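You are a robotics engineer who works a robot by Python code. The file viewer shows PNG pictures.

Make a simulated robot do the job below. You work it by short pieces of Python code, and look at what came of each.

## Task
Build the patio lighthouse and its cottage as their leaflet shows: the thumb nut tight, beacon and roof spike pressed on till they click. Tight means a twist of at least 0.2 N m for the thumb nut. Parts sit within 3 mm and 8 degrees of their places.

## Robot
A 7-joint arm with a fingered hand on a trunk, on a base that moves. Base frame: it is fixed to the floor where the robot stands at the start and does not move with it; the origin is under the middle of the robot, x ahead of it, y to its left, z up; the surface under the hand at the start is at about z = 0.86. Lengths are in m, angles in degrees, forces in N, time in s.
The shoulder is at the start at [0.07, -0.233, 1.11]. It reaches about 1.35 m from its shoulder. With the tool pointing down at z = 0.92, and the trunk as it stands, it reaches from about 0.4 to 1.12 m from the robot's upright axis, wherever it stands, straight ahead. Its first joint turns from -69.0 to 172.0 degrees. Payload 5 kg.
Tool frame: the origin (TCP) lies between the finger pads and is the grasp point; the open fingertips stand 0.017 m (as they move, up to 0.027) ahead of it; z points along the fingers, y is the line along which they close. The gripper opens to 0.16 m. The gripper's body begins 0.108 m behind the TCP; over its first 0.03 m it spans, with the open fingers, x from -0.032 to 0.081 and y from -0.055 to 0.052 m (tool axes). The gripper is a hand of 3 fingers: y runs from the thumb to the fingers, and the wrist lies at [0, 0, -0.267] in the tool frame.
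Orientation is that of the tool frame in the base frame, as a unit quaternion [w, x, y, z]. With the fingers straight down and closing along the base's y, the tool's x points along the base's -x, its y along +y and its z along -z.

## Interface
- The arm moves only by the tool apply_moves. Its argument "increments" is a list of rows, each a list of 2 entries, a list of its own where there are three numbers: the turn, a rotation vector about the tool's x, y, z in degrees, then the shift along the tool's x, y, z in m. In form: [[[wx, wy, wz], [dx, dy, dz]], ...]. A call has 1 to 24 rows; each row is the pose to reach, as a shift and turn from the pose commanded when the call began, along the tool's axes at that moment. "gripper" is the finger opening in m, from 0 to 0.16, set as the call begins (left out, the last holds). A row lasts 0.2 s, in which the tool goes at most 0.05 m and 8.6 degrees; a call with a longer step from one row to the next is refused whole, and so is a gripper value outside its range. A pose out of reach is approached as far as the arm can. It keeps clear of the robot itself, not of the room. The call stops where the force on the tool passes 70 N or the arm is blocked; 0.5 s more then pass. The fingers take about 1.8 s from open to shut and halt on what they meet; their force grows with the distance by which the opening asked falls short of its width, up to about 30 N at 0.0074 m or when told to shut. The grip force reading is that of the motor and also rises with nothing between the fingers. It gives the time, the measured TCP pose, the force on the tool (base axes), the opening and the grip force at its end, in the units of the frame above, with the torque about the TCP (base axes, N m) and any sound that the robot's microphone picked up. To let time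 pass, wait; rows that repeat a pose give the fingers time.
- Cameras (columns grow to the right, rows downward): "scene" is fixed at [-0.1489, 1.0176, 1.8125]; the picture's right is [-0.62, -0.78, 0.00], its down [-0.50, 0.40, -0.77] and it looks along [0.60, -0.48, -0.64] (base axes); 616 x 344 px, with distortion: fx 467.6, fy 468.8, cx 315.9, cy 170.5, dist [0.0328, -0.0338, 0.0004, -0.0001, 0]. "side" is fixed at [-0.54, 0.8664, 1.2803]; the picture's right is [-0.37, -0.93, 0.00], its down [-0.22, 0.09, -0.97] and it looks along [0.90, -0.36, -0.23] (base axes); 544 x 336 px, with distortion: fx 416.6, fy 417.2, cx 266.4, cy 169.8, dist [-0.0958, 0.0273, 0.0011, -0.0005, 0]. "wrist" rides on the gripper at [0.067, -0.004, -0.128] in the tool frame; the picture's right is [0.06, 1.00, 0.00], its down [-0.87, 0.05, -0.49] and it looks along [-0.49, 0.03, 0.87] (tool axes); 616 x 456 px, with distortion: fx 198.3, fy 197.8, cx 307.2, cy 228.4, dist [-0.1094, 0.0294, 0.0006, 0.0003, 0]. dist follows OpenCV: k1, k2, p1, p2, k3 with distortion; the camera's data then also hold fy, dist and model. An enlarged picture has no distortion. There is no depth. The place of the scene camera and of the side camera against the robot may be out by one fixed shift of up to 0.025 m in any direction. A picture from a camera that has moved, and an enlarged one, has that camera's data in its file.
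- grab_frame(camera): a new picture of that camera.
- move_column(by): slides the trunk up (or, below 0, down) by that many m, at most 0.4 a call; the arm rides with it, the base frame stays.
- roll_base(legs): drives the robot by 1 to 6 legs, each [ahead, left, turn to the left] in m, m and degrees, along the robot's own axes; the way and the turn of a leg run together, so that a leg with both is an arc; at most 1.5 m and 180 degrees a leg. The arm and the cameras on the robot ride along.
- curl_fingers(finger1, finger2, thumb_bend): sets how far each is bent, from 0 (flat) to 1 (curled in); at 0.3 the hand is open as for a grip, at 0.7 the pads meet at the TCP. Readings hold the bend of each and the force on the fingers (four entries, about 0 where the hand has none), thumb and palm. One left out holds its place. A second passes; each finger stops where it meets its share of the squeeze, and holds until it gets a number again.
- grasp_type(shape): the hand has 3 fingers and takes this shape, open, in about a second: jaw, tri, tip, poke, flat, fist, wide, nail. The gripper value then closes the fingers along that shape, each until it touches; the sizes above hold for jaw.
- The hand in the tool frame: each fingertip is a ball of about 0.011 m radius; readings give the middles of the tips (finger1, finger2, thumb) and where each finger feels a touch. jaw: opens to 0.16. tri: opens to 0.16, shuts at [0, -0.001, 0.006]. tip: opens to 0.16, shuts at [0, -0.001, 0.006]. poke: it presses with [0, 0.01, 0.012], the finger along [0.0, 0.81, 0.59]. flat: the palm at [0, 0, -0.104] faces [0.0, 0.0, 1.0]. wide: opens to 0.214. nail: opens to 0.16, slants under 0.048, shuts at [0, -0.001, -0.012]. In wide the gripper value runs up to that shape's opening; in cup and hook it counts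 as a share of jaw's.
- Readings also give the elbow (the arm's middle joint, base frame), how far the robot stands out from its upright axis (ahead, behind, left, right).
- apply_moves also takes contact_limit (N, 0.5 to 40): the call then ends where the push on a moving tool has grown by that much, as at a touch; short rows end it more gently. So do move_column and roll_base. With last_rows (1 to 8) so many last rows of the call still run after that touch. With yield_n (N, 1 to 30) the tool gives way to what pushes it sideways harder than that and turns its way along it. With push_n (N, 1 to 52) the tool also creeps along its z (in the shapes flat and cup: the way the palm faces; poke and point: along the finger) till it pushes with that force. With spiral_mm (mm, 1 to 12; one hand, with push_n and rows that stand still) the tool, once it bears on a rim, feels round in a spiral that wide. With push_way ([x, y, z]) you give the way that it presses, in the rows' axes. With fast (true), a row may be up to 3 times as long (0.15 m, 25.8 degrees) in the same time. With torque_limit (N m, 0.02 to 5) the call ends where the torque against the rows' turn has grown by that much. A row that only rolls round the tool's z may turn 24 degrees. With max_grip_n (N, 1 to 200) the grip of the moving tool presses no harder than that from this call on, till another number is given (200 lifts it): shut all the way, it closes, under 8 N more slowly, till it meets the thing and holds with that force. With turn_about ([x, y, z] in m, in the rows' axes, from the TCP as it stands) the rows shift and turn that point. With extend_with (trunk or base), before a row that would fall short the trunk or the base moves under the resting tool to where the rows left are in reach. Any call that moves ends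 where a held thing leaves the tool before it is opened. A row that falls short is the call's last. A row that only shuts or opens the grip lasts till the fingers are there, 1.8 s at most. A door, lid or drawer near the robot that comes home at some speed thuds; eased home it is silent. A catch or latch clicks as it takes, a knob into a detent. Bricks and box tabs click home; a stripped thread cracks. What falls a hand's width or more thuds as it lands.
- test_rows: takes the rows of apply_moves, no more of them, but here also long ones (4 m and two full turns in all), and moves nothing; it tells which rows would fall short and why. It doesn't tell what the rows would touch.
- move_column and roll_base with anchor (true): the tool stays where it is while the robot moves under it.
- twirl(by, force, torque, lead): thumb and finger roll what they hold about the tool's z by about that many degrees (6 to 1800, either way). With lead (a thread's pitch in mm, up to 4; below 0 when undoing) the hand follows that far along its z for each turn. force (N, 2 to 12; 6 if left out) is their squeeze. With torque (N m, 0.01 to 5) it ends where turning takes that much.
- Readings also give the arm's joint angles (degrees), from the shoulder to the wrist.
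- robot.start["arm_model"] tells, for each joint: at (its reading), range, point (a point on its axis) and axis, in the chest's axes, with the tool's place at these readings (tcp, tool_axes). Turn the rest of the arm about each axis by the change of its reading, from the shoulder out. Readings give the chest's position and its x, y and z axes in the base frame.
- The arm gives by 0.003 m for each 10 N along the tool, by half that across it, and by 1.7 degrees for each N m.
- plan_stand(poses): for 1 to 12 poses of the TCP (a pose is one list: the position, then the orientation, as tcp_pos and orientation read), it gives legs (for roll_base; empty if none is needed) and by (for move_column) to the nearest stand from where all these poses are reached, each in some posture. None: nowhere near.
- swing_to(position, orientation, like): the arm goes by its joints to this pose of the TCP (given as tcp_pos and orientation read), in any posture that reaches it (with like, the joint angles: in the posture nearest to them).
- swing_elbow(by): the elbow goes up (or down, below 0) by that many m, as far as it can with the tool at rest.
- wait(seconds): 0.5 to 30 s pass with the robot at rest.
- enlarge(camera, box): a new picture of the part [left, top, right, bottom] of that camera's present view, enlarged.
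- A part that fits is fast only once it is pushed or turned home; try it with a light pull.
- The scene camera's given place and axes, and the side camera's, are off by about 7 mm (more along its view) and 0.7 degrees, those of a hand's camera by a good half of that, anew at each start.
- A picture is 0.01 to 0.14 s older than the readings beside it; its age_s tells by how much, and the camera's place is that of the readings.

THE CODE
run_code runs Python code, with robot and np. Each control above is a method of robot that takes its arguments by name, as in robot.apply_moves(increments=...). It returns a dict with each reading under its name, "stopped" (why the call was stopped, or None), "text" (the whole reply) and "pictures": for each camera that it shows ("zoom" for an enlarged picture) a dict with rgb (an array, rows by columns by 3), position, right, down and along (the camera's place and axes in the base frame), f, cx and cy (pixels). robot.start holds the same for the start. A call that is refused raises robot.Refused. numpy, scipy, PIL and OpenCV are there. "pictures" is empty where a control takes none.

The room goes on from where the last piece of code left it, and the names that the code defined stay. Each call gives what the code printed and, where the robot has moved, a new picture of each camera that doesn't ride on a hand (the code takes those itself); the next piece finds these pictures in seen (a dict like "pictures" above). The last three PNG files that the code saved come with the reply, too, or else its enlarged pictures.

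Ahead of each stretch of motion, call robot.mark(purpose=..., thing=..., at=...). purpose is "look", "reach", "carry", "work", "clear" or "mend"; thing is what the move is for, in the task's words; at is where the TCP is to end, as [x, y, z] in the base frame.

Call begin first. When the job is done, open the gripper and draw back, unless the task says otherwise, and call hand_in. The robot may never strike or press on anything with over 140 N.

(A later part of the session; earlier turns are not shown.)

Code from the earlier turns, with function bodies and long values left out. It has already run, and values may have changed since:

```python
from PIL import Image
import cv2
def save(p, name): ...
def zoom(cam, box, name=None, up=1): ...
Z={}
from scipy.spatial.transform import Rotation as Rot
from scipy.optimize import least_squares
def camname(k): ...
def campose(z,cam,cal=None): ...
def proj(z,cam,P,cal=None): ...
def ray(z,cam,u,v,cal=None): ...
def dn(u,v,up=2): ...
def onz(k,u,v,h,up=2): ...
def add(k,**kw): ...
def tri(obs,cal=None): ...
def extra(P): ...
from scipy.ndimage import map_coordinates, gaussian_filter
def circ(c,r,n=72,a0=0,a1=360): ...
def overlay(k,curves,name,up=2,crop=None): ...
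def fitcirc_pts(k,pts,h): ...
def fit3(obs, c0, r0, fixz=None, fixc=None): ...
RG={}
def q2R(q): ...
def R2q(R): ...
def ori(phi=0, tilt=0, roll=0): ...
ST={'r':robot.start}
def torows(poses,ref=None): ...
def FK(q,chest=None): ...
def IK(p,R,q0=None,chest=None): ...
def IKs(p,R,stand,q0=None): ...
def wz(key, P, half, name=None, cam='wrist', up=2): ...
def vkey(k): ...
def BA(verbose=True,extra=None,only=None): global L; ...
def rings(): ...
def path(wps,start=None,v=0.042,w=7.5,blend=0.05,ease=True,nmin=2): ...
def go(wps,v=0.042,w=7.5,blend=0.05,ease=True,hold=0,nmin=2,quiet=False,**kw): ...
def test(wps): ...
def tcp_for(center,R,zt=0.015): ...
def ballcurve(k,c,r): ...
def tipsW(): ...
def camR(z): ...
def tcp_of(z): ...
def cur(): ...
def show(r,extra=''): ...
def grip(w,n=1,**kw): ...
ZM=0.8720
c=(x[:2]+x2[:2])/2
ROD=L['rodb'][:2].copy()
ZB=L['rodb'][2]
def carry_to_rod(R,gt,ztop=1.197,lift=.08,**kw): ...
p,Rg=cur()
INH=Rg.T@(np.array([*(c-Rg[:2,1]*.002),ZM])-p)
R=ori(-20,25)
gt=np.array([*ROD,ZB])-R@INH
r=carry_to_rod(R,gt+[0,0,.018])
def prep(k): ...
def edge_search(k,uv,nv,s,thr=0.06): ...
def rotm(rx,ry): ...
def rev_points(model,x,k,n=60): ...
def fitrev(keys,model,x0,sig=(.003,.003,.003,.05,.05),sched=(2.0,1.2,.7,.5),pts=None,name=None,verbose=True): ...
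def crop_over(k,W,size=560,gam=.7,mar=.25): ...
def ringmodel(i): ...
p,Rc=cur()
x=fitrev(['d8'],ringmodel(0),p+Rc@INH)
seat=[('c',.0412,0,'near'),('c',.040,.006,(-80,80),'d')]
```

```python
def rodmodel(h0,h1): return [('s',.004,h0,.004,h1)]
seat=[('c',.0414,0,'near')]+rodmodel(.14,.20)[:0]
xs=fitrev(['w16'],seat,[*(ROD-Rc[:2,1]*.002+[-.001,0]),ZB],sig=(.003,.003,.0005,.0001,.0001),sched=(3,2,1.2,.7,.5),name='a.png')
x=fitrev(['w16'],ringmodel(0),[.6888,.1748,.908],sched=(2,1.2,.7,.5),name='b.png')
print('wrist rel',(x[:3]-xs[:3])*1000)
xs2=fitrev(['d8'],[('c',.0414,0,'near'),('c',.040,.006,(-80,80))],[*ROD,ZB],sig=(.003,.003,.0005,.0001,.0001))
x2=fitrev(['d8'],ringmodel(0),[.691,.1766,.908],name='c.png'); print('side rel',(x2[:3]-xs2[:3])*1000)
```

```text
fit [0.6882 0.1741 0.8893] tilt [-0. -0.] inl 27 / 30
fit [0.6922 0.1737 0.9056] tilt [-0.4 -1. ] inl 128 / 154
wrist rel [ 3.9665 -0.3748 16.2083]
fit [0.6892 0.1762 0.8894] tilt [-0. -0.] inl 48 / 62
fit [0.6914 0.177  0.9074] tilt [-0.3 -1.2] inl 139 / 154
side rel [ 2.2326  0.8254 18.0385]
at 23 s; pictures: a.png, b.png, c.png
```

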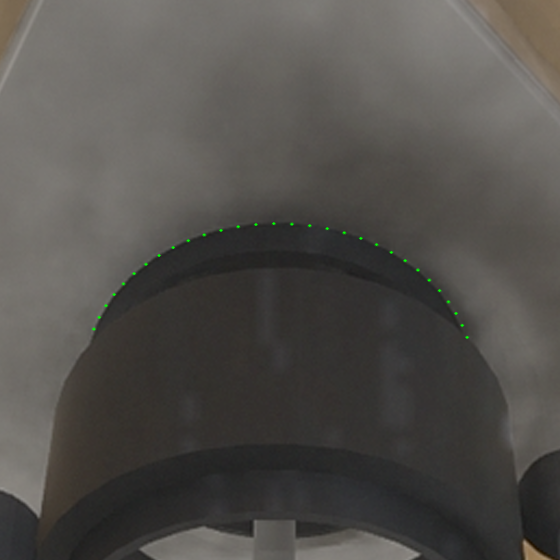

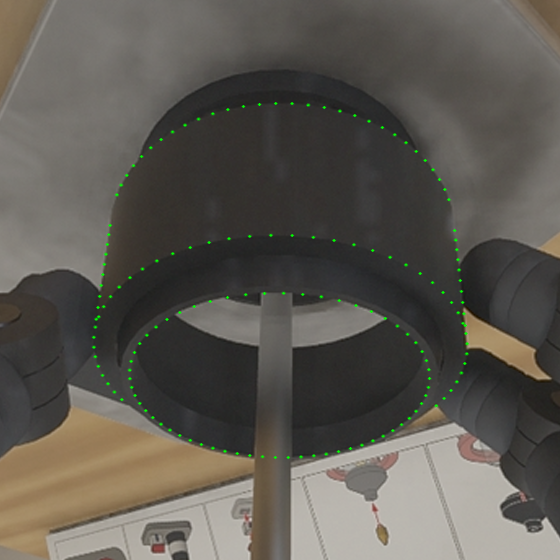

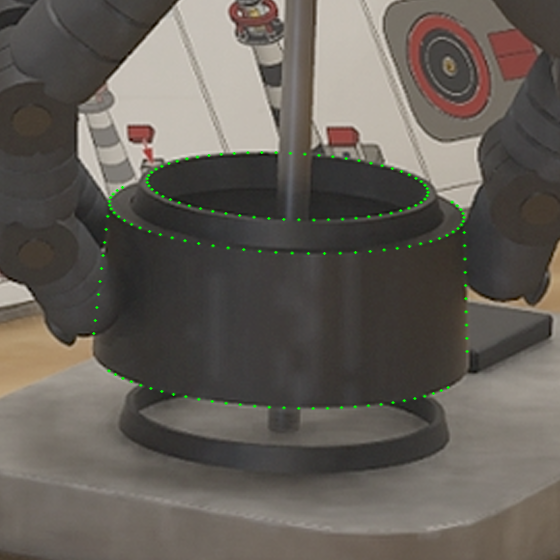

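```python
up=(.003,.003,.003,.0001,.0001); upw=(.02,.02,.02,.0001,.0001)
a=fitrev(['s1','d4'],ringmodel(0),[.701,.698,ZM],sig=up)
b=fitrev(['s7','s6','d7'],ringmodel(0),[.6697,.7055,ZM],sig=up)
b2=fitrev(['s1','d4'],ringmodel(2),[.7546,.6095,ZM],sig=up)
w3=fitrev(['s1','d4','d5'],ringmodel(5),[.636,.5815,ZM],sig=up)
wz('w17',[*ROD,.915],105,None)
for k,ref,i in (('w10',a,0),('w13',b,0),('w14',b,0),('w10',b2,2),('w11',w3,5),('w16',x2,0),('w17',x2,0)):
    cp,Rc_=campose(Z[k],'wrist'); best=None
    st=ref.copy(); st[:3]+=Rc_[:,2]*.002
    if k in('w16','w17'): st=x.copy()
    y=fitrev([k],ringmodel(i),st,sig=upw,sched=(2.5,1.5,1,.7,.5))
    print('   ',k,'diff in cam frame',(Rc_.T@(y[:3]-ref[:3])*1000).round(1),'range',np.linalg.norm(ref[:3]-cp).round(3))
```

```text
fit [0.7021 0.6985 0.872 ] tilt [-0. -0.] inl 275 / 308
fit [0.6716 0.7046 0.8722] tilt [-0. -0.] inl 350 / 462
fit [0.7545 0.6099 0.8722] tilt [-0. -0.] inl 258 / 308
fit [0.6364 0.5813 0.8719] tilt [-0. -0.] inl 416 / 462
fit [0.7022 0.6979 0.872 ] tilt [-0. -0.] inl 144 / 154
    w10 diff in cam frame [-0.5  0.1  0.3] range 0.225
fit [0.6721 0.7049 0.871 ] tilt [-0. -0.] inl 119 / 154
    w13 diff in cam frame [ 0.5 -0.7  1. ] range 0.148
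fit [0.6718 0.7039 0.8718] tilt [-0. -0.] inl 135 / 154
    w14 diff in cam frame [-0.6 -0.1  0.6] range 0.169
fit [0.7542 0.6096 0.8722] tilt [-0. -0.] inl 101 / 154
    w10 diff in cam frame [-0.4 -0.1 -0.2] range 0.284
fit [0.6359 0.583  0.8737] tilt [-0. -0.] inl 75 / 154
    w11 diff in cam frame [ 1.4  0.9 -1.9] range 0.25
fit [0.6922 0.1737 0.9056] tilt [-0.4 -1. ] inl 125 / 154
    w16 diff in cam frame [-2.9 -0.6  2.5] range 0.167
fit [0.6922 0.1737 0.9055] tilt [-0.4 -1. ] inl 137 / 154
    w17 diff in cam frame [-2.8 -0.6  2.5] range 0.167
at 23 s; pictures: 123_zoom.png
```

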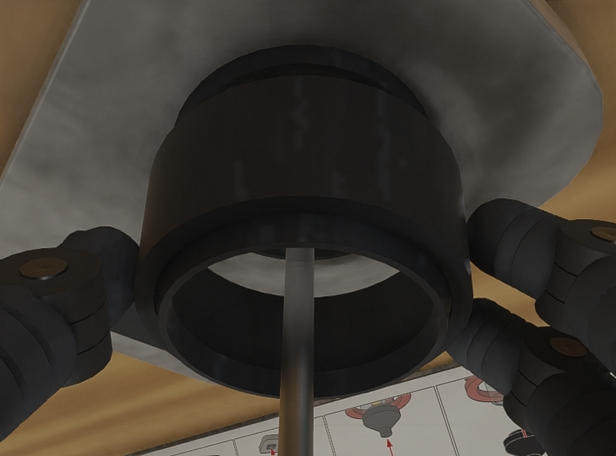

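```python
p,Rc=cur()
robot.mark(purpose='carry',thing='largest black tower ring',at=(p+[-.0028,-.0003,-.019]).tolist())
r=go([(p+[-.0028,-.0003,-.008],Rc),(p+[-.0028,-.0003,-.019],Rc)],v=.005,blend=.003,contact_limit=4)
wz('w18',[*ROD,.91],120,None); wz('d9',[*ROD,.92],40,None,cam='side')
x2=fitrev(['d9'],ringmodel(0),[.6892,.1762,.8895],name='a.png'); x=fitrev(['w18'],ringmodel(0),[.6894,.1735,.8877],name='b.png')
```

```text
t=24.1 stop=None p=[0.6854 0.1769 0.9171] (read [-0.8  0.8 -0.7]) zax=[ 0.398  -0.1426 -0.9062] yaw=-20.2 F=[-0.2, 1.0, 0.6] T=[0.03, -0.01, -0.03] gap=0.0845 gf=1.0 ff=[1.7, 1.3, 0.1, 0.1, 1.4, 0.1] j=[110.6, 47.6, -134.1, 122.9, -72.0, -24.9, 123.1]
   > touch: [[0.012, 0.043, 0.0088], [-0.012, 0.0424, 0.0063], [0.001, -0.0444, 0.0051]]
   > joints allow a turn about the tool's z of: [50.0, -290.0]
   err mm [ 0.8 -0.4  1.8] deg [ 0.03 -0.13  0.02]
fit [0.6892 0.1757 0.8894] tilt [-0.2 -0.2] inl 137 / 154
fit [0.6898 0.1735 0.8887] tilt [-0.1 -0.1] inl 130 / 154
at 24 s; pictures: scene, side, a.png, b.png
```

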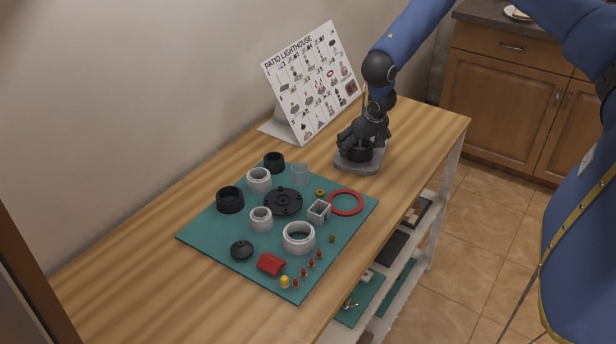

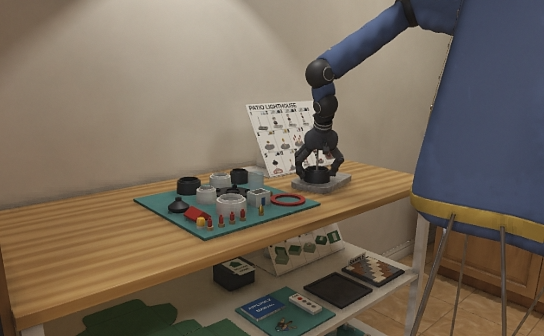

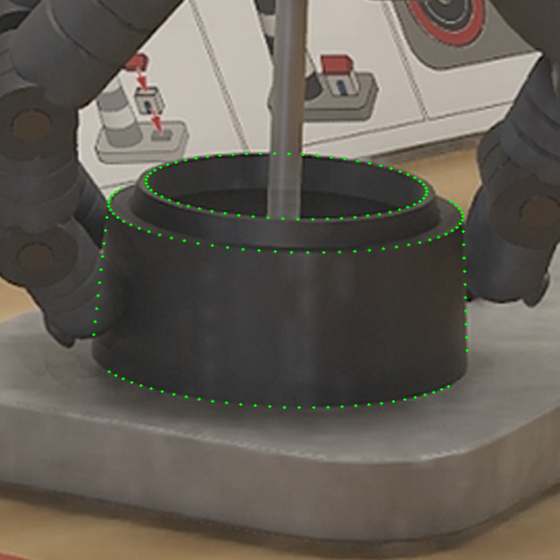

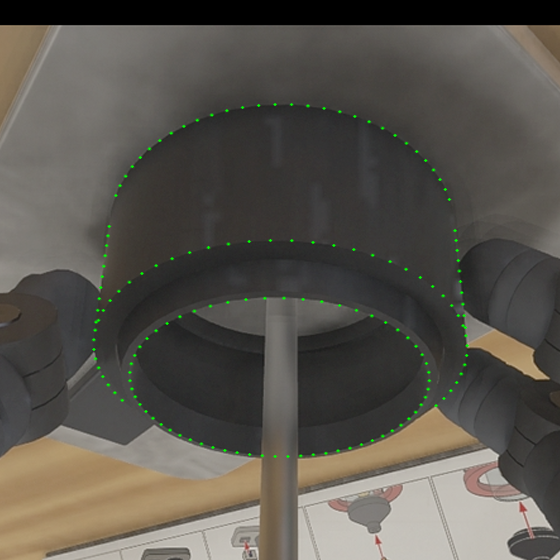

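```python
p,Rc=cur(); INH=Rc.T@(x[:3]-p); print('in hand',INH)
TW=np.array([.6898,.1735]); ZBW=.8887
POS={}
for nm,i,ks in (('W1',1,['s3','d3','w8']),('B2',2,['s1','d4','w10']),('W2',3,['s2','d4','d5']),('B3',4,['s2','d5']),('W3',5,['s1','d4','d5','w8'])):
    POS[nm]=fitrev(ks,ringmodel(i),[*RG[nm][0][:2],ZM],sig=up)[:3]
def fwd(phi): return np.array([np.cos(np.radians(phi)),np.sin(np.radians(phi)),0])
robot.mark(purpose='clear',thing='largest black tower ring',at=(p+[0,0,.045]-fwd(-20)*.09).tolist())
r=grip(0.099)
R=ori(-22,25); g=np.array([*POS['W1'][:2],ZM])-R@INH
robot.mark(purpose='reach',thing='largest white tower ring',at=g.tolist())
r=go([(p+[0,0,.045]-fwd(-20)*.02,Rc),(p+[0,0,.085]-fwd(-20)*.13,Rc),(g+[0,0,.10],R),(g,R)],blend=.04)
wz('w19',[*POS['W1'][:2],.895],130,None); x=fitrev(['w19'],ringmodel(1),POS['W1'],sig=upw,sched=(3,2,1.2,.7,.5),name='a.png')
p,Rc=cur(); print('off in tool',(Rc.T@(x[:3]-p)-INH)*1000, r['fingertips'])
wz('d10',[*POS['W1'][:2],.91],50,'b.png',cam='side')
```

```text
in hand [ 0.0072 -0.0018  0.0279]
fit [0.5204 0.5394 0.8721] tilt [ 0. -0.] inl 328 / 462
fit [0.7542 0.6099 0.8723] tilt [-0. -0.] inl 342 / 462
fit [0.7766 0.4987 0.8721] tilt [-0.  0.] inl 398 / 462
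fit [0.8166 0.4177 0.8724] tilt [-0. -0.] inl 251 / 308
fit [0.6361 0.5816 0.872 ] tilt [ 0. -0.] inl 489 / 616
t=25.2 stop=None p=[0.6855 0.1763 0.9167] (read [-0.8  0.9 -0.7]) zax=[ 0.3978 -0.1431 -0.9063] yaw=-20.2 F=[1.4, 0.4, 0.7] T=[-0.02, 0.03, 0.02] gap=0.0971 gf=0.0 ff=[0.1, 0.1, 0.0, 0.1, 0.0, 0.0] j=[110.6, 47.6, -134.2, 122.9, -72.0, -24.9, 123.0]
   > mean force: [-0.07, 0.57, 0.68]
   > joints allow a turn about the tool's z of: [50.0, -290.0]
t=29.1 stop=None p=[0.5144 0.5429 0.8976] (read [-1.7  1.   0.5]) zax=[ 0.3947 -0.1622 -0.9044] yaw=-21.7 F=[0.8, 0.1, -0.1] T=[0.01, -0.04, 0.01] gap=0.0974 gf=0.0 ff=[0.0, 0.0, 0.0, 0.1, 0.0, 0.0] j=[107.7, 0.3, -129.2, 106.3, -71.1, -4.2, 154.0]
   > joints allow a turn about the tool's z of: [20.0, -330.0]
   err mm [-1.8 -0.1 -2.7] deg [-0.38 -0.13  0.3 ]
fit [0.5201 0.5385 0.8714] tilt [-0. -0.] inl 149 / 154
off in tool [-2.3454 -0.1114 -1.2404] [[0.0149, 0.0599, 0.0073], [-0.0145, 0.0587, 0.007], [-0.0001, -0.0608, 0.0052]]
at 29 s; pictures: scene, side, a.png, b.png
```

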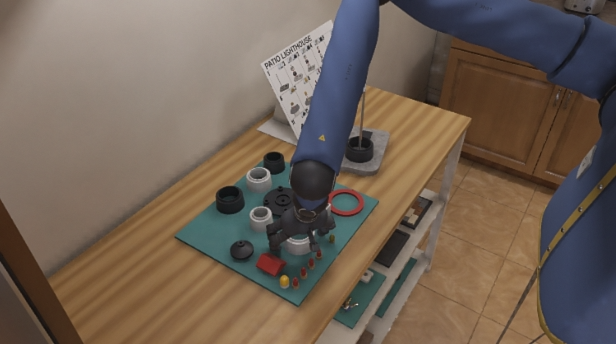

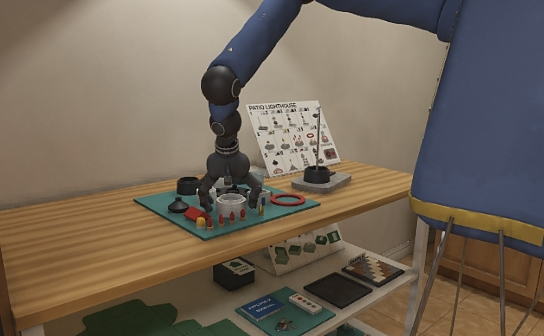

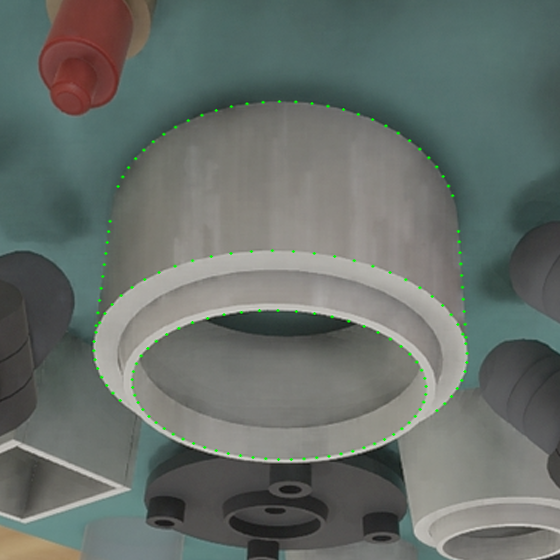

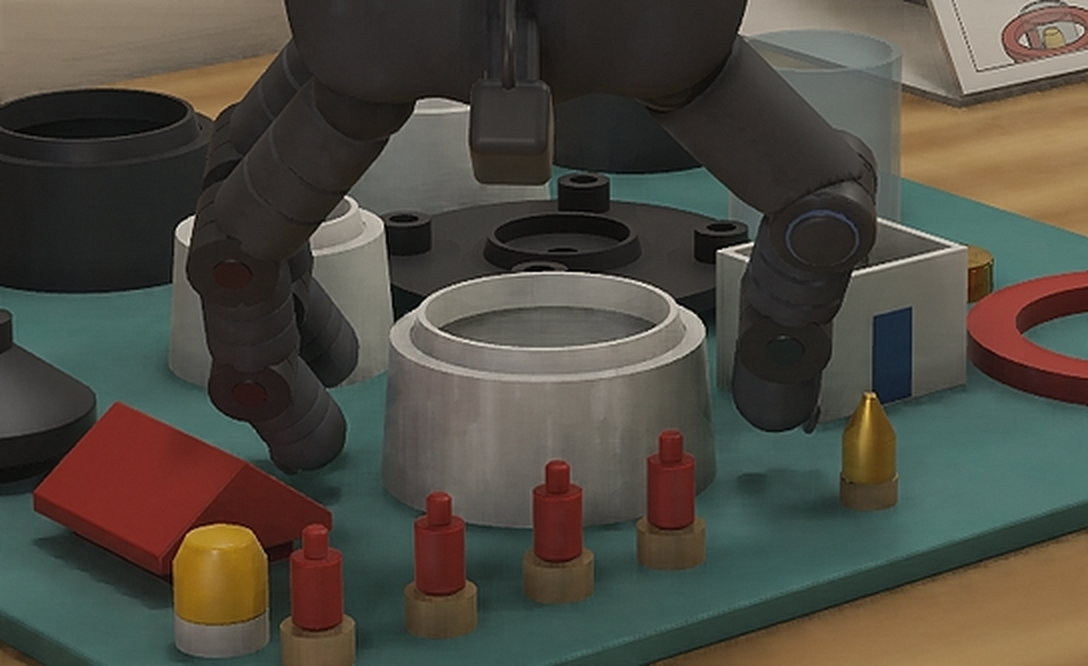

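```python
def inhand(model,x0,key,half=130,name=None,sig=(.02,.02,.02,.05,.05),h=.02,sched=(3,2,1.2,.7,.5)):
    wz(key,np.array(x0[:3])+[0,0,h],half,None); x=fitrev([key],model,x0,sig=sig,sched=sched,name=name); p,Rc=cur()
    return Rc.T@(x[:3]-p), x
r=grip(0.0762); print(r['fingertips'])
ih,x=inhand(ringmodel(1),x[:3],'w20'); print(ih)
assert min(r['finger forces'][:2])>.5 and r['finger forces'][4]>1
gt=np.array([*TW,ZBW+.038])-R@ih
robot.mark(purpose='carry',thing='largest white tower ring',at=gt.tolist())
r=carry_to_rod(R,gt+[0,0,.016])
def hovercheck(i,ih,tag):
    p,Rc=cur(); ih2,x=inhand(ringmodel(i),p+Rc@ih,'w'+tag,name='a.png'); print('in hand',ih2,'wrist rel',((x[:3]-[*TW,ZBW+.038*i])*1000).round(1))
    wz('d'+tag,[*ROD,ZB+.038*i+.02],40,None,cam='side')
    x2=fitrev(['d'+tag],ringmodel(i),x[:3]+[0,.002,.001],name='b.png')
    xb=fitrev(['d'+tag],ringmodel(i-1)[:2]+ringmodel(i-1)[3:],[.6892,.1760,ZB+.038*(i-1)],sig=(.003,.003,.0005,.0001,.0001))
    xw=fitrev(['w'+tag],[ringmodel(i-1)[0],('c',.0437-.003*(i-1),.038,'near')],[*TW,ZBW+.038*(i-1)],sig=(.003,.003,.001,.0001,.0001),name='c.png')
    d=(x2[:3]-xb[:3]-[0,0,.038])*1000; d2=(x[:3]-xw[:3]-[0,0,.038])*1000
    print('side rel',d.round(1),'lateral',round(d[:2]@[.488,.873],1),'| wrist rel',d2.round(1),'lateral',round(d2[:2]@[.488,.873],1))
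    return x,d,d2
x,d,d2=hovercheck(1,ih,'21')
```

```text
t=31.1 stop=None p=[0.5108 0.5438 0.8979] (read [1.3 0.2 1.6]) zax=[ 0.3946 -0.1597 -0.9049] yaw=-21.6 F=[0.0, 1.1, 0.0] T=[-0.02, -0.03, -0.02] gap=0.0766 gf=5.6 ff=[3.2, 3.6, 0.0, 0.1, 6.4, 0.1] j=[107.7, 0.3, -129.1, 106.5, -71.2, -4.2, 154.1]
   > mean force: [0.13, -0.04, 0.42]
   > touch: [[0.0121, 0.0389, 0.008], [-0.0115, 0.0389, 0.0057], [0.0008, -0.043, 0.0053]]
   > joints allow a turn about the tool's z of: [20.0, -330.0]
[[0.0155, 0.0464, 0.0063], [-0.016, 0.0467, 0.007], [0.0004, -0.0531, 0.0046]]
fit [0.516  0.5395 0.8733] tilt [0.3 2.5] inl 86 / 154
[ 0.0046 -0.002   0.025 ]
t=36.5 stop=None p=[0.6865 0.174  0.9679] (read [-1.4  0.6  1.7]) zax=[ 0.3923 -0.1578 -0.9062] yaw=-22.0 F=[0.6, 0.1, -1.3] T=[0.01, 0.04, -0.02] gap=0.0775 gf=4.5 ff=[2.0, 2.4, 0.0, 0.1, 4.2, 0.0] j=[119.0, 45.9, -138.3, 124.9, -71.8, -19.1, 125.7]
   > touch: [[0.0127, 0.0383, 0.009], [-0.0122, 0.0391, 0.0059], [0.0015, -0.0438, 0.0051]]
   > joints allow a turn about the tool's z of: [50.0, -290.0]
   err mm [ 1.9 -3.7  0.6] deg [ 0.05 -0.04 -0.05]
fit [0.6929 0.1693 0.9413] tilt [-0.6 -1.8] inl 147 / 154
in hand [ 0.0042 -0.002   0.0273] wrist rel [ 3.1 -4.2 14.6]
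fit [0.6916 0.1726 0.9429] tilt [-0.5 -1.8] inl 139 / 154
fit [0.6879 0.1766 0.8894] tilt [-0.  0.] inl 85 / 94
fit [0.6893 0.1734 0.8881] tilt [-0. -0.] inl 44 / 60
side rel [ 3.7 -4.  15.5] lateral -1.7 | wrist rel [ 3.6 -4.1 15.2] lateral -1.8
at 36 s; pictures: scene, side, a.png, b.png, c.png
```

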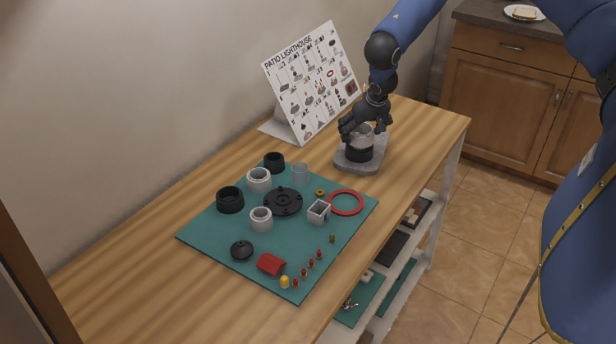

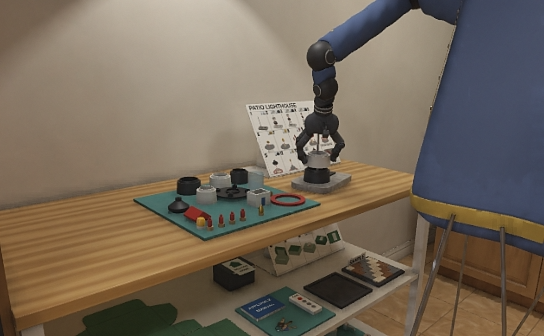

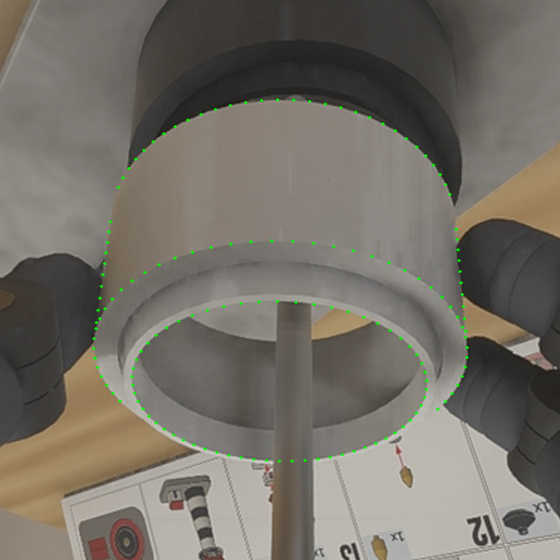

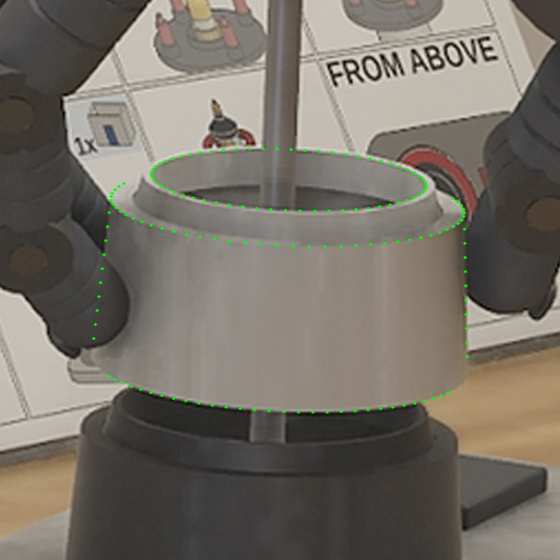

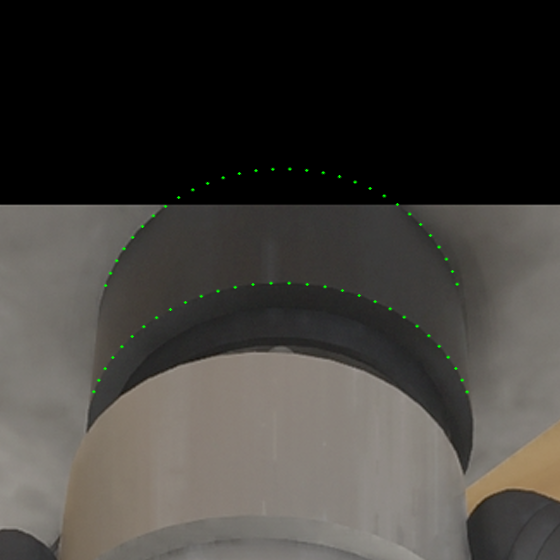

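```python
KF={}
def meas():
    pc,Rc=cur(); r=ST['r']; pr,Rr=np.array(r['tcp_pos']),q2R(r['orientation'])
    return (pc+pr)/2, Rot.from_matrix(np.array([Rc,Rr])).mean().as_matrix()
def kreset():
    p,R=meas(); KF.update(p=p,R=R,vp=.0008**2,vr=np.radians(.15)**2)
def cmd(): return KF['p'].copy(),KF['R'].copy()
def kupd(r,pose):
    if r['stopped'] or pose is None: kreset(); return
    d=np.linalg.norm(pose[0]-KF['p']); vp=KF['vp']+(.0002+.002*d)**2; vr=KF['vr']+np.radians(.03+.1*d)**2
    pm,Rm=meas(); kp=vp/(vp+.0008**2); kr=vr/(vr+np.radians(.15)**2)
    if np.linalg.norm(pm-pose[0])>.005: print('!! far from commanded',(pm-pose[0])*1000)
    KF.update(p=pose[0]+kp*(pm-pose[0]),R=Rot.from_rotvec(kr*Rot.from_matrix(Rm@pose[1].T).as_rotvec()).as_matrix()@pose[1],vp=vp*(1-kp),vr=vr*(1-kr))
def show(r,extra=''):
    ST['r']=r; p,R=meas()
    print(f"t={r['clock']} stop={r['stopped']} p={p} zax={R[:,2].round(3)} yaw={np.degrees(np.arctan2(-R[0,1],R[1,1])):.1f} F={r.get('mean force',r['wrist_force'])} T={r['wrist_torque']} gap={r['finger_gap']} gf={r['grasp_force']} ff={r['finger forces']} j={[round(a) for a in r['joint angles']]}")
    known=['clock','tcp_pos','orientation','wrist_force','wrist_torque','finger_gap','grasp_force','shape','bend','finger forces','fingertips','joint angles','elbow','trunk travel','robot x','stands out','chest','mean force','joints allow']
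    for l in r['text'].split('\n'):
        if not any(l.startswith(k) for k in known): print('   >',l)
    return r
def go(wps,v=0.042,w=7.5,blend=0.05,ease=True,hold=0,nmin=2,quiet=False,**kw):
    ps=path(wps,start=cmd(),v=v,w=w,blend=blend,ease=ease,nmin=nmin); ps+= [ps[-1]]*hold
    while ps:
        ch=ps[:24]; ps=ps[24:]
        r=robot.apply_moves(increments=torows(ch,cmd()),**kw); ST['r']=r
        if ps and not r['stopped']: KF.update(p=ch[-1][0],R=ch[-1][1],vp=KF['vp']+.001**2)
        else: kupd(r,None if 'push_n' in kw else ch[-1])
        if r['stopped']: break
    if not quiet: show(r)
    print('   err mm',((cmd()[0]-np.array(wps[-1][0]))*1000).round(1),'deg',np.degrees(Rot.from_matrix(cmd()[1]@wps[-1][1].T).as_rotvec()).round(2))
    return r
def grip(w,n=1,**kw):
    r=robot.apply_moves(increments=[[[0,0,0],[0,0,0]]]*n,gripper=w,**kw); ST['r']=r; kupd(r,None if 'push_n' in kw else cmd()); return show(r)
def carry_to_rod(R,gt,ztop=1.197,lift=.08,**kw):
    p,R_=cmd(); d=p[:2]-gt[:2]; d/=np.linalg.norm(d)
    return go([(p+[0,0,lift],R_),([*(gt[:2]+d*.105),ztop],R),([*gt[:2],ztop+.004],R),(gt,R)],blend=.04,**kw)
def test(wps): print(robot.test_rows(increments=torows(wps,cmd()))['text'])
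kreset()
def corrected(ih,dxyz,tilt):
    # pose after which the held part's reference point has moved by dxyz and its tilt is undone
    p,R=cmd(); dR=Rot.from_rotvec([-tilt[0],-tilt[1],0]).as_matrix(); R2=dR@R
    return p+R@ih+np.array(dxyz)-R2@ih, R2
def seat_ring(i,x,rel,thing,over=.0012):
    p,Rc=cur(); ih=Rc.T@(x[:3]-p); rel=np.array(rel)/1000
    a=corrected(ih,[-rel[0],-rel[1],-rel[2]+.009],x[3:]); b=corrected(ih,[-rel[0],-rel[1],-rel[2]-over],x[3:])
    robot.mark(purpose='carry',thing=thing,at=b[0].tolist())
    r=go([a,b],v=.005,blend=.002,contact_limit=4)
    wz('dchk',[*ROD,ZB+.038*i+.01],40,None,cam='side')
    x2=fitrev(['dchk'],ringmodel(i),[.6892,.1760,ZB+.038*i],name='a.png'); print('seated z err',round((x2[2]-ZB-.038*i)*1000,1))
    ih2,xx=inhand(ringmodel(i),cur()[0]+cur()[1]@ih,'wchk',name='b.png'); print('ih',ih2,'axis by cmd',cmd()[0]+cmd()[1]@ih2)
seat_ring(1,x,(d+d2)/2,'largest white tower ring')
```

```text
t=38.3 stop=stopped in row 6: the force on the tool changed by as much as was asked; the commanded pose now lies on the row's line, as far along as the tool got p=[0.6835 0.1803 0.9523] zax=[ 0.362 -0.145 -0.921] yaw=-22.1 F=[-1.2, 0.5, 0.8] T=[-0.04, 0.0, -0.01] gap=0.0775 gf=4.6 ff=[2.1, 2.4, 0.1, 0.0, 4.3, 0.0] j=[116, 48, -134, 124, -73, -19, 124]
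   > touch: [[0.0121, 0.0381, 0.0088], [-0.0122, 0.0391, 0.0062], [0.0011, -0.0424, 0.0052]]
   > stopped in row 6: the force on the tool changed by as much as was asked; the commanded pose now lies on the row's line, as far along as the tool got
   err mm [ 0.5  2.2 -0.1] deg [ 0.25  0.17 -0.03]
fit [0.689  0.1774 0.927 ] tilt [-0.   0.1] inl 144 / 154
seated z err -0.5
fit [0.6901 0.1761 0.9247] tilt [-0.  -0.1] inl 148 / 154
ih [ 0.0041 -0.0021  0.0272] axis by cmd [0.689  0.1758 0.9256]
at 38 s; pictures: scene, side, a.png, b.png
```

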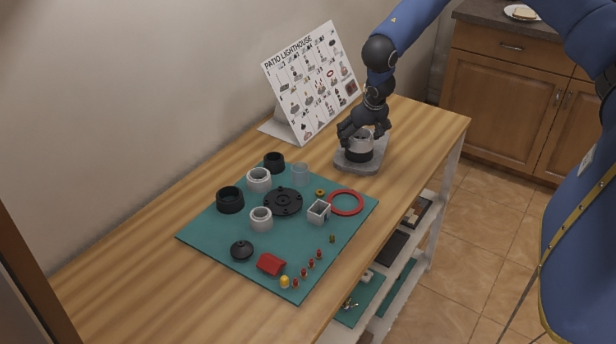

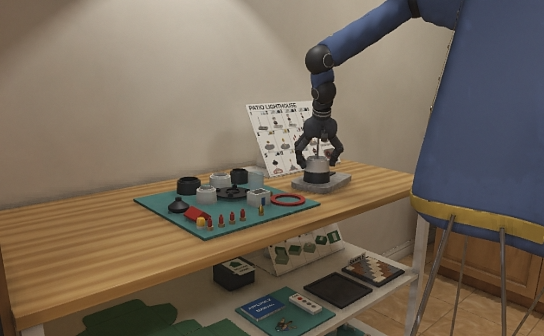

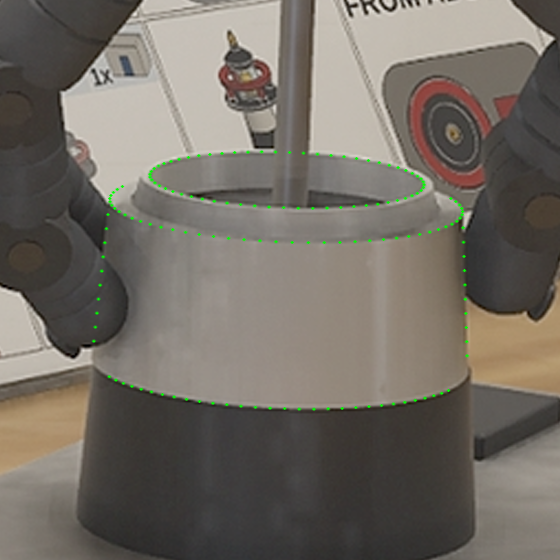

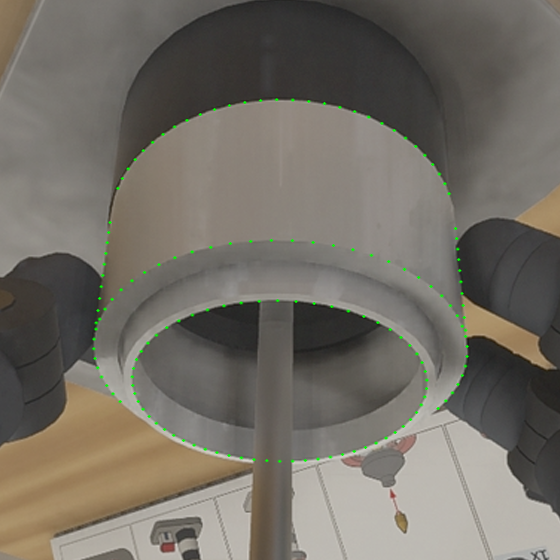

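```python
TW=np.array([.6895,.1747]); ZBW=.8882
def release_and_reach(prev,openw,nm,i,R,thing,phi_now=-22,back=.08):
    p,Rc=cmd()
    robot.mark(purpose='clear',thing=prev,at=(p+[0,0,.06]-fwd(phi_now)*back).tolist())
    grip(openw)
    g=np.array([*POS[nm][:2],ZM-.0003])-R@INH
    robot.mark(purpose='reach',thing=thing,at=g.tolist())
    r=go([(p+[0,0,.042]-fwd(phi_now)*.018,Rc),(p+[0,0,.062]-fwd(phi_now)*back,Rc),(g+[0,0,.11],R),(g,R)],blend=.04)
    ih,x=inhand(ringmodel(i),POS[nm]+(cur()[0]-cmd()[0]),'wp',sig=upw,name='a.png'); print('off in tool',((ih-INH)*1000).round(1))
    return ih
def grip_and_carry(i,ih,w,R,thing,Rt=None):
    r=grip(w); print(r['fingertips'])
    assert min(r['finger forces'][:2])>.5 and r['finger forces'][4]>1
    p,Rc=cur(); ih,x=inhand(ringmodel(i),p+Rc@ih,'wg'); print(ih)
    Rt=R if Rt is None else Rt
    Rt=Rt@cmd()[1].T@Rot.from_rotvec([-x[3],-x[4],0]).as_matrix()@cmd()[1]
    gt=np.array([*TW,ZBW+.038*i])-Rt@ih
    robot.mark(purpose='carry',thing=thing,at=gt.tolist())
    r=carry_to_rod(Rt,gt+[0,0,.016])
    return hovercheck(i,ih,'h')
R=ori(-24,25)
ih=release_and_reach('largest white tower ring',0.094,'B2',2,R,'middle black tower ring')
if np.abs(ih-INH)[:2].max()<.0035: x,d,d2=grip_and_carry(2,ih,0.0702,R,'middle black tower ring')
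```

```text
t=40.3 stop=None p=[0.6836 0.1794 0.9525] zax=[ 0.362 -0.144 -0.921] yaw=-22.0 F=[-0.14, -0.14, 0.14] T=[0.0, 0.01, -0.03] gap=0.0945 gf=0.1 ff=[0.0, 0.0, 0.0, 0.1, 0.0, 0.1] j=[115, 48, -134, 124, -73, -19, 124]
t=44.4 stop=None p=[0.7522 0.6123 0.9001] zax=[ 0.387 -0.177 -0.905] yaw=-24.2 F=[1.3, -0.4, -0.5] T=[-0.02, 0.01, 0.0] gap=0.0946 gf=0.0 ff=[0.0, 0.0, 0.0, 0.0, 0.0, 0.0] j=[101, 3, -129, 72, -70, 0, 124]
   err mm [ 1.5 -0.9  0. ] deg [-0.12 -0.05 -0.07]
fit [0.7546 0.6085 0.8723] tilt [-0. -0.] inl 140 / 154
off in tool [ 1.9 -0.3 -1.1]
t=45.7 stop=None p=[0.7515 0.6129 0.8993] zax=[ 0.386 -0.175 -0.906] yaw=-24.2 F=[0.25, 0.09, -0.08] T=[0.05, -0.01, -0.01] gap=0.0708 gf=3.7 ff=[5.0, 3.4, 0.0, 0.0, 8.1, 0.0] j=[101, 3, -129, 72, -70, 0, 124]
   > touch: [[0.0152, 0.0389, 0.0061], [-0.013, 0.0369, 0.0065], [0.0012, -0.0378, 0.0053]]
[[0.0151, 0.047, 0.0058], [-0.0152, 0.0455, 0.0061], [-0.0004, -0.0464, 0.0051]]
fit [0.7556 0.6111 0.8727] tilt [-0.4 -0.4] inl 137 / 154
[0.0088 0.0006 0.0259]
t=50.4 stop=None p=[0.6862 0.1763 1.006 ] zax=[ 0.379 -0.168 -0.91 ] yaw=-23.9 F=[-0.4, 0.3, -0.8] T=[-0.02, -0.01, 0.02] gap=0.0713 gf=4.0 ff=[3.2, 1.5, 0.0, 0.0, 4.6, 0.0] j=[124, 45, -140, 126, -72, -14, 127]
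   > touch: [[0.0148, 0.0386, 0.0072], [-0.0134, 0.0372, 0.0059], [0.0005, -0.0383, 0.0048]]
   err mm [-0.4  0.8 -1. ] deg [-0.08  0.02  0.04]
fit [0.6899 0.1753 0.9782] tilt [0.3 0.3] inl 134 / 154
in hand [0.0089 0.0003 0.0266] wrist rel [ 0.4  0.6 14. ]
fit [0.6885 0.1764 0.9791] tilt [0.3 0.2] inl 141 / 154
fit [0.6866 0.1789 0.9274] tilt [-0.  0.] inl 92 / 94
fit [0.6893 0.1768 0.9273] tilt [-0.  0.] inl 55 / 60
side rel [ 1.9 -2.4 13.8] lateral -1.2 | wrist rel [ 0.6 -1.5 12.9] lateral -1.1
at 50 s; pictures: scene, side, a.png, b.png, c.png
```

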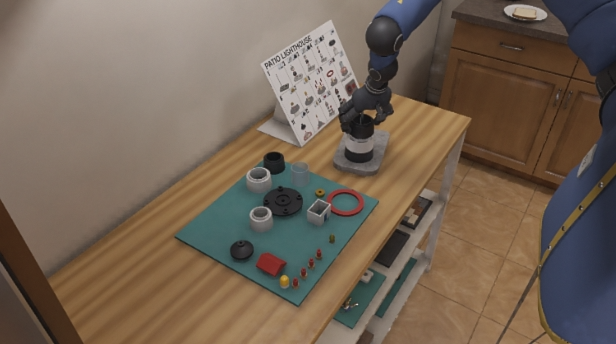

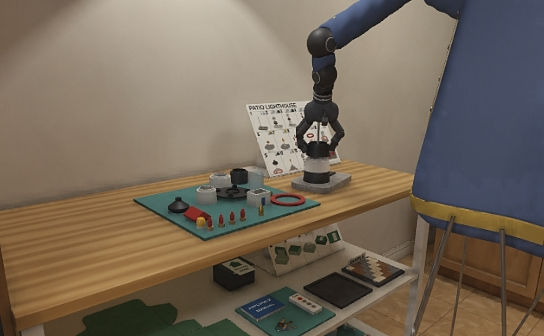

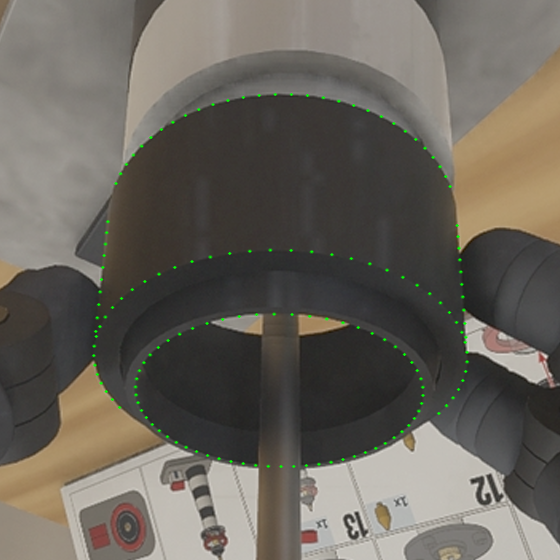

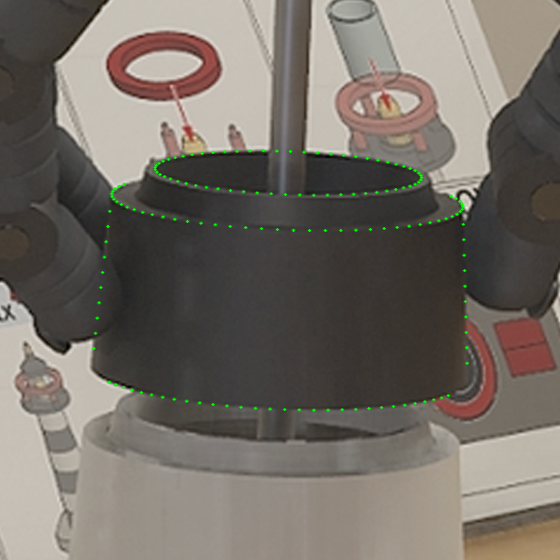

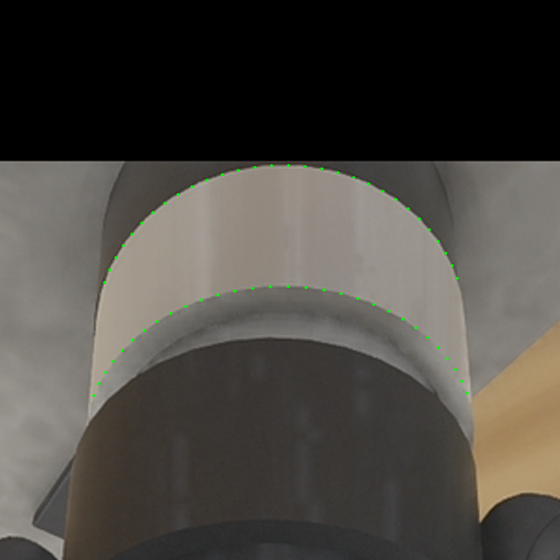

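```python
seat_ring(2,x,[0.3,-0.4,13.4],'middle black tower ring',over=.0008)
```

```text
t=51.8 stop=None p=[0.6854 0.1764 0.9928] zax=[ 0.38  -0.167 -0.91 ] yaw=-23.8 F=[0.4, 1.1, -1.3] T=[0.02, -0.02, -0.03] gap=0.0713 gf=4.1 ff=[2.7, 1.7, 0.0, 0.1, 4.3, 0.1] j=[123, 45, -140, 125, -72, -15, 128]
   > touch: [[0.015, 0.0385, 0.0081], [-0.0128, 0.0369, 0.0055], [0.0013, -0.0381, 0.0048]]
   err mm [-0.2 -0.1  0.3] deg [0.05 0.08 0.06]
fit [0.6769 0.1839 0.9682] tilt [ 0.1 -0.2] inl 129 / 154
seated z err 2.7
fit [0.6882 0.1764 0.9664] tilt [ 0.6 -0.6] inl 114 / 154
ih [0.0091 0.0011 0.0255] axis by cmd [0.6883 0.1765 0.9655]
at 52 s; pictures: scene, side, a.png, b.png
```

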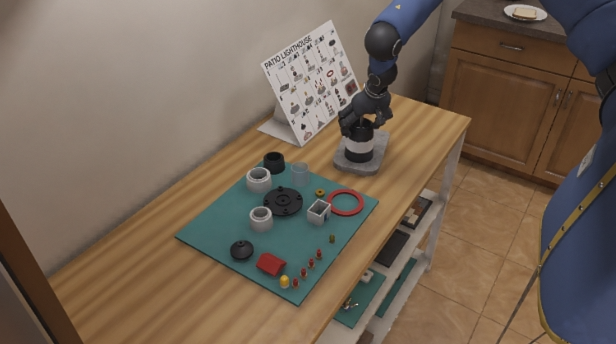

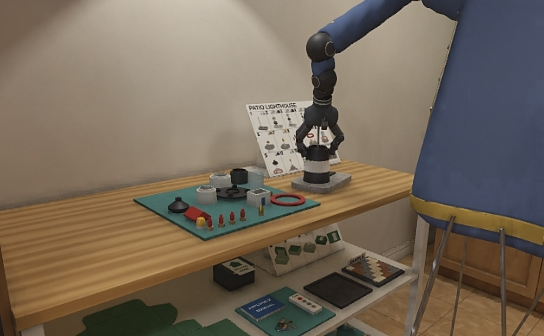

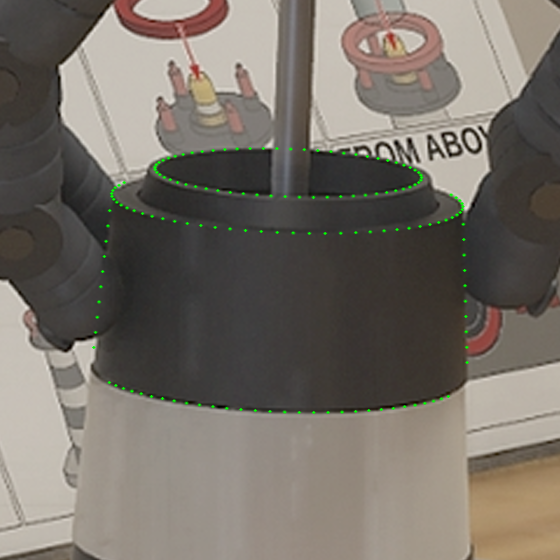

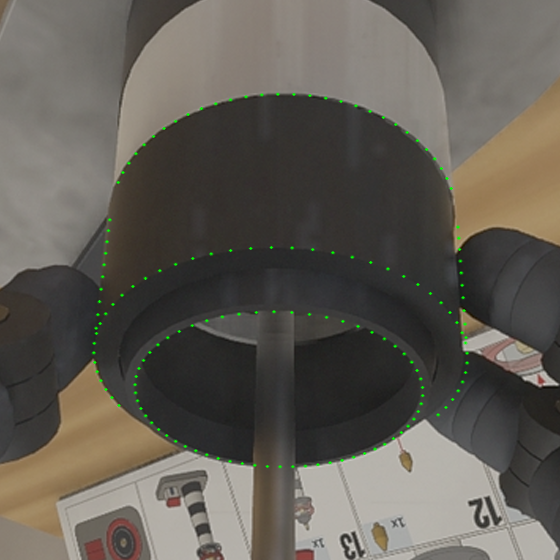

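```python
TW=np.array([.6892,.1755]); ZBW=.8888
R=ori(-26,25)
ih=release_and_reach('middle black tower ring',0.088,'W2',3,R,'middle white tower ring',phi_now=-24)
if np.abs(ih-INH)[:2].max()<.0035: x,d,d2=grip_and_carry(3,ih,0.0642,R,'middle white tower ring')
```

```text
t=52.9 stop=None p=[0.6854 0.1765 0.993 ] zax=[ 0.38  -0.167 -0.91 ] yaw=-23.8 F=[0.07, 0.12, -0.33] T=[0.0, -0.01, 0.0] gap=0.0877 gf=0.1 ff=[0.0, 0.0, 0.0, 0.1, 0.0, 0.1] j=[123, 45, -140, 125, -72, -15, 128]
t=56.7 stop=None p=[0.7732 0.504  0.901 ] zax=[ 0.383 -0.185 -0.905] yaw=-26.2 F=[0.0, 0.3, -0.5] T=[-0.03, 0.02, 0.02] gap=0.088 gf=0.1 ff=[0.0, 0.0, 0.0, 0.0, 0.0, 0.0] j=[103, 14, -130, 84, -70, -4, 126]
   err mm [0.4 0.9 0.6] deg [ 0.04 -0.07 -0.07]
fit [0.7755 0.4981 0.8723] tilt [-0.  0.] inl 153 / 154
off in tool [ 1.1 -2.9  0.2]
t=58.0 stop=None p=[0.7735 0.5038 0.901 ] zax=[ 0.382 -0.184 -0.906] yaw=-26.2 F=[0.08, -0.21, -0.11] T=[0.01, 0.02, 0.0] gap=0.0647 gf=2.6 ff=[2.7, 2.6, 0.0, 0.0, 4.7, 0.0] j=[103, 14, -130, 84, -70, -5, 126]
   > touch: [[0.012, 0.0355, 0.0084], [-0.0119, 0.0351, 0.0044], [-0.0005, -0.0329, 0.0049]]
[[0.0148, 0.0442, 0.0058], [-0.0147, 0.0434, 0.0061], [-0.0005, -0.0431, 0.0043]]
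fit [0.7741 0.4994 0.8737] tilt [1.2 0.4] inl 63 / 154
[ 0.0096 -0.0041  0.0259]
t=62.1 stop=None p=[0.6883 0.1793 1.0436] zax=[ 0.384 -0.205 -0.9  ] yaw=-26.2 F=[0.4, 0.3, -0.8] T=[0.02, 0.02, -0.01] gap=0.0647 gf=2.3 ff=[0.9, 1.2, 0.1, 0.0, 1.9, 0.0] j=[128, 42, -140, 125, -74, -10, 130]
   > touch: [[0.0115, 0.0346, 0.0095], [-0.0127, 0.0352, 0.0065], [-0.0001, -0.0342, 0.006]]
   err mm [-0.3 -0.9 -1.7] deg [-0.01  0.02 -0.06]
fit [0.6887 0.174  1.0162] tilt [ 0.4 -0.1] inl 62 / 154
in hand [ 0.0097 -0.0043  0.0254] wrist rel [-0.5 -1.5 13.4]
fit [0.6886 0.1777 1.0165] tilt [1.5 0.8] inl 67 / 154
fit [0.6891 0.1769 0.9646] tilt [-0.  0.] inl 81 / 94
fit [0.6878 0.1748 0.9639] tilt [ 0. -0.] inl 56 / 60
side rel [-0.5  0.8 13.9] lateral 0.4 | wrist rel [ 0.9 -0.9 14.3] lateral -0.3
at 62 s; pictures: scene, side, a.png, b.png, c.png
```

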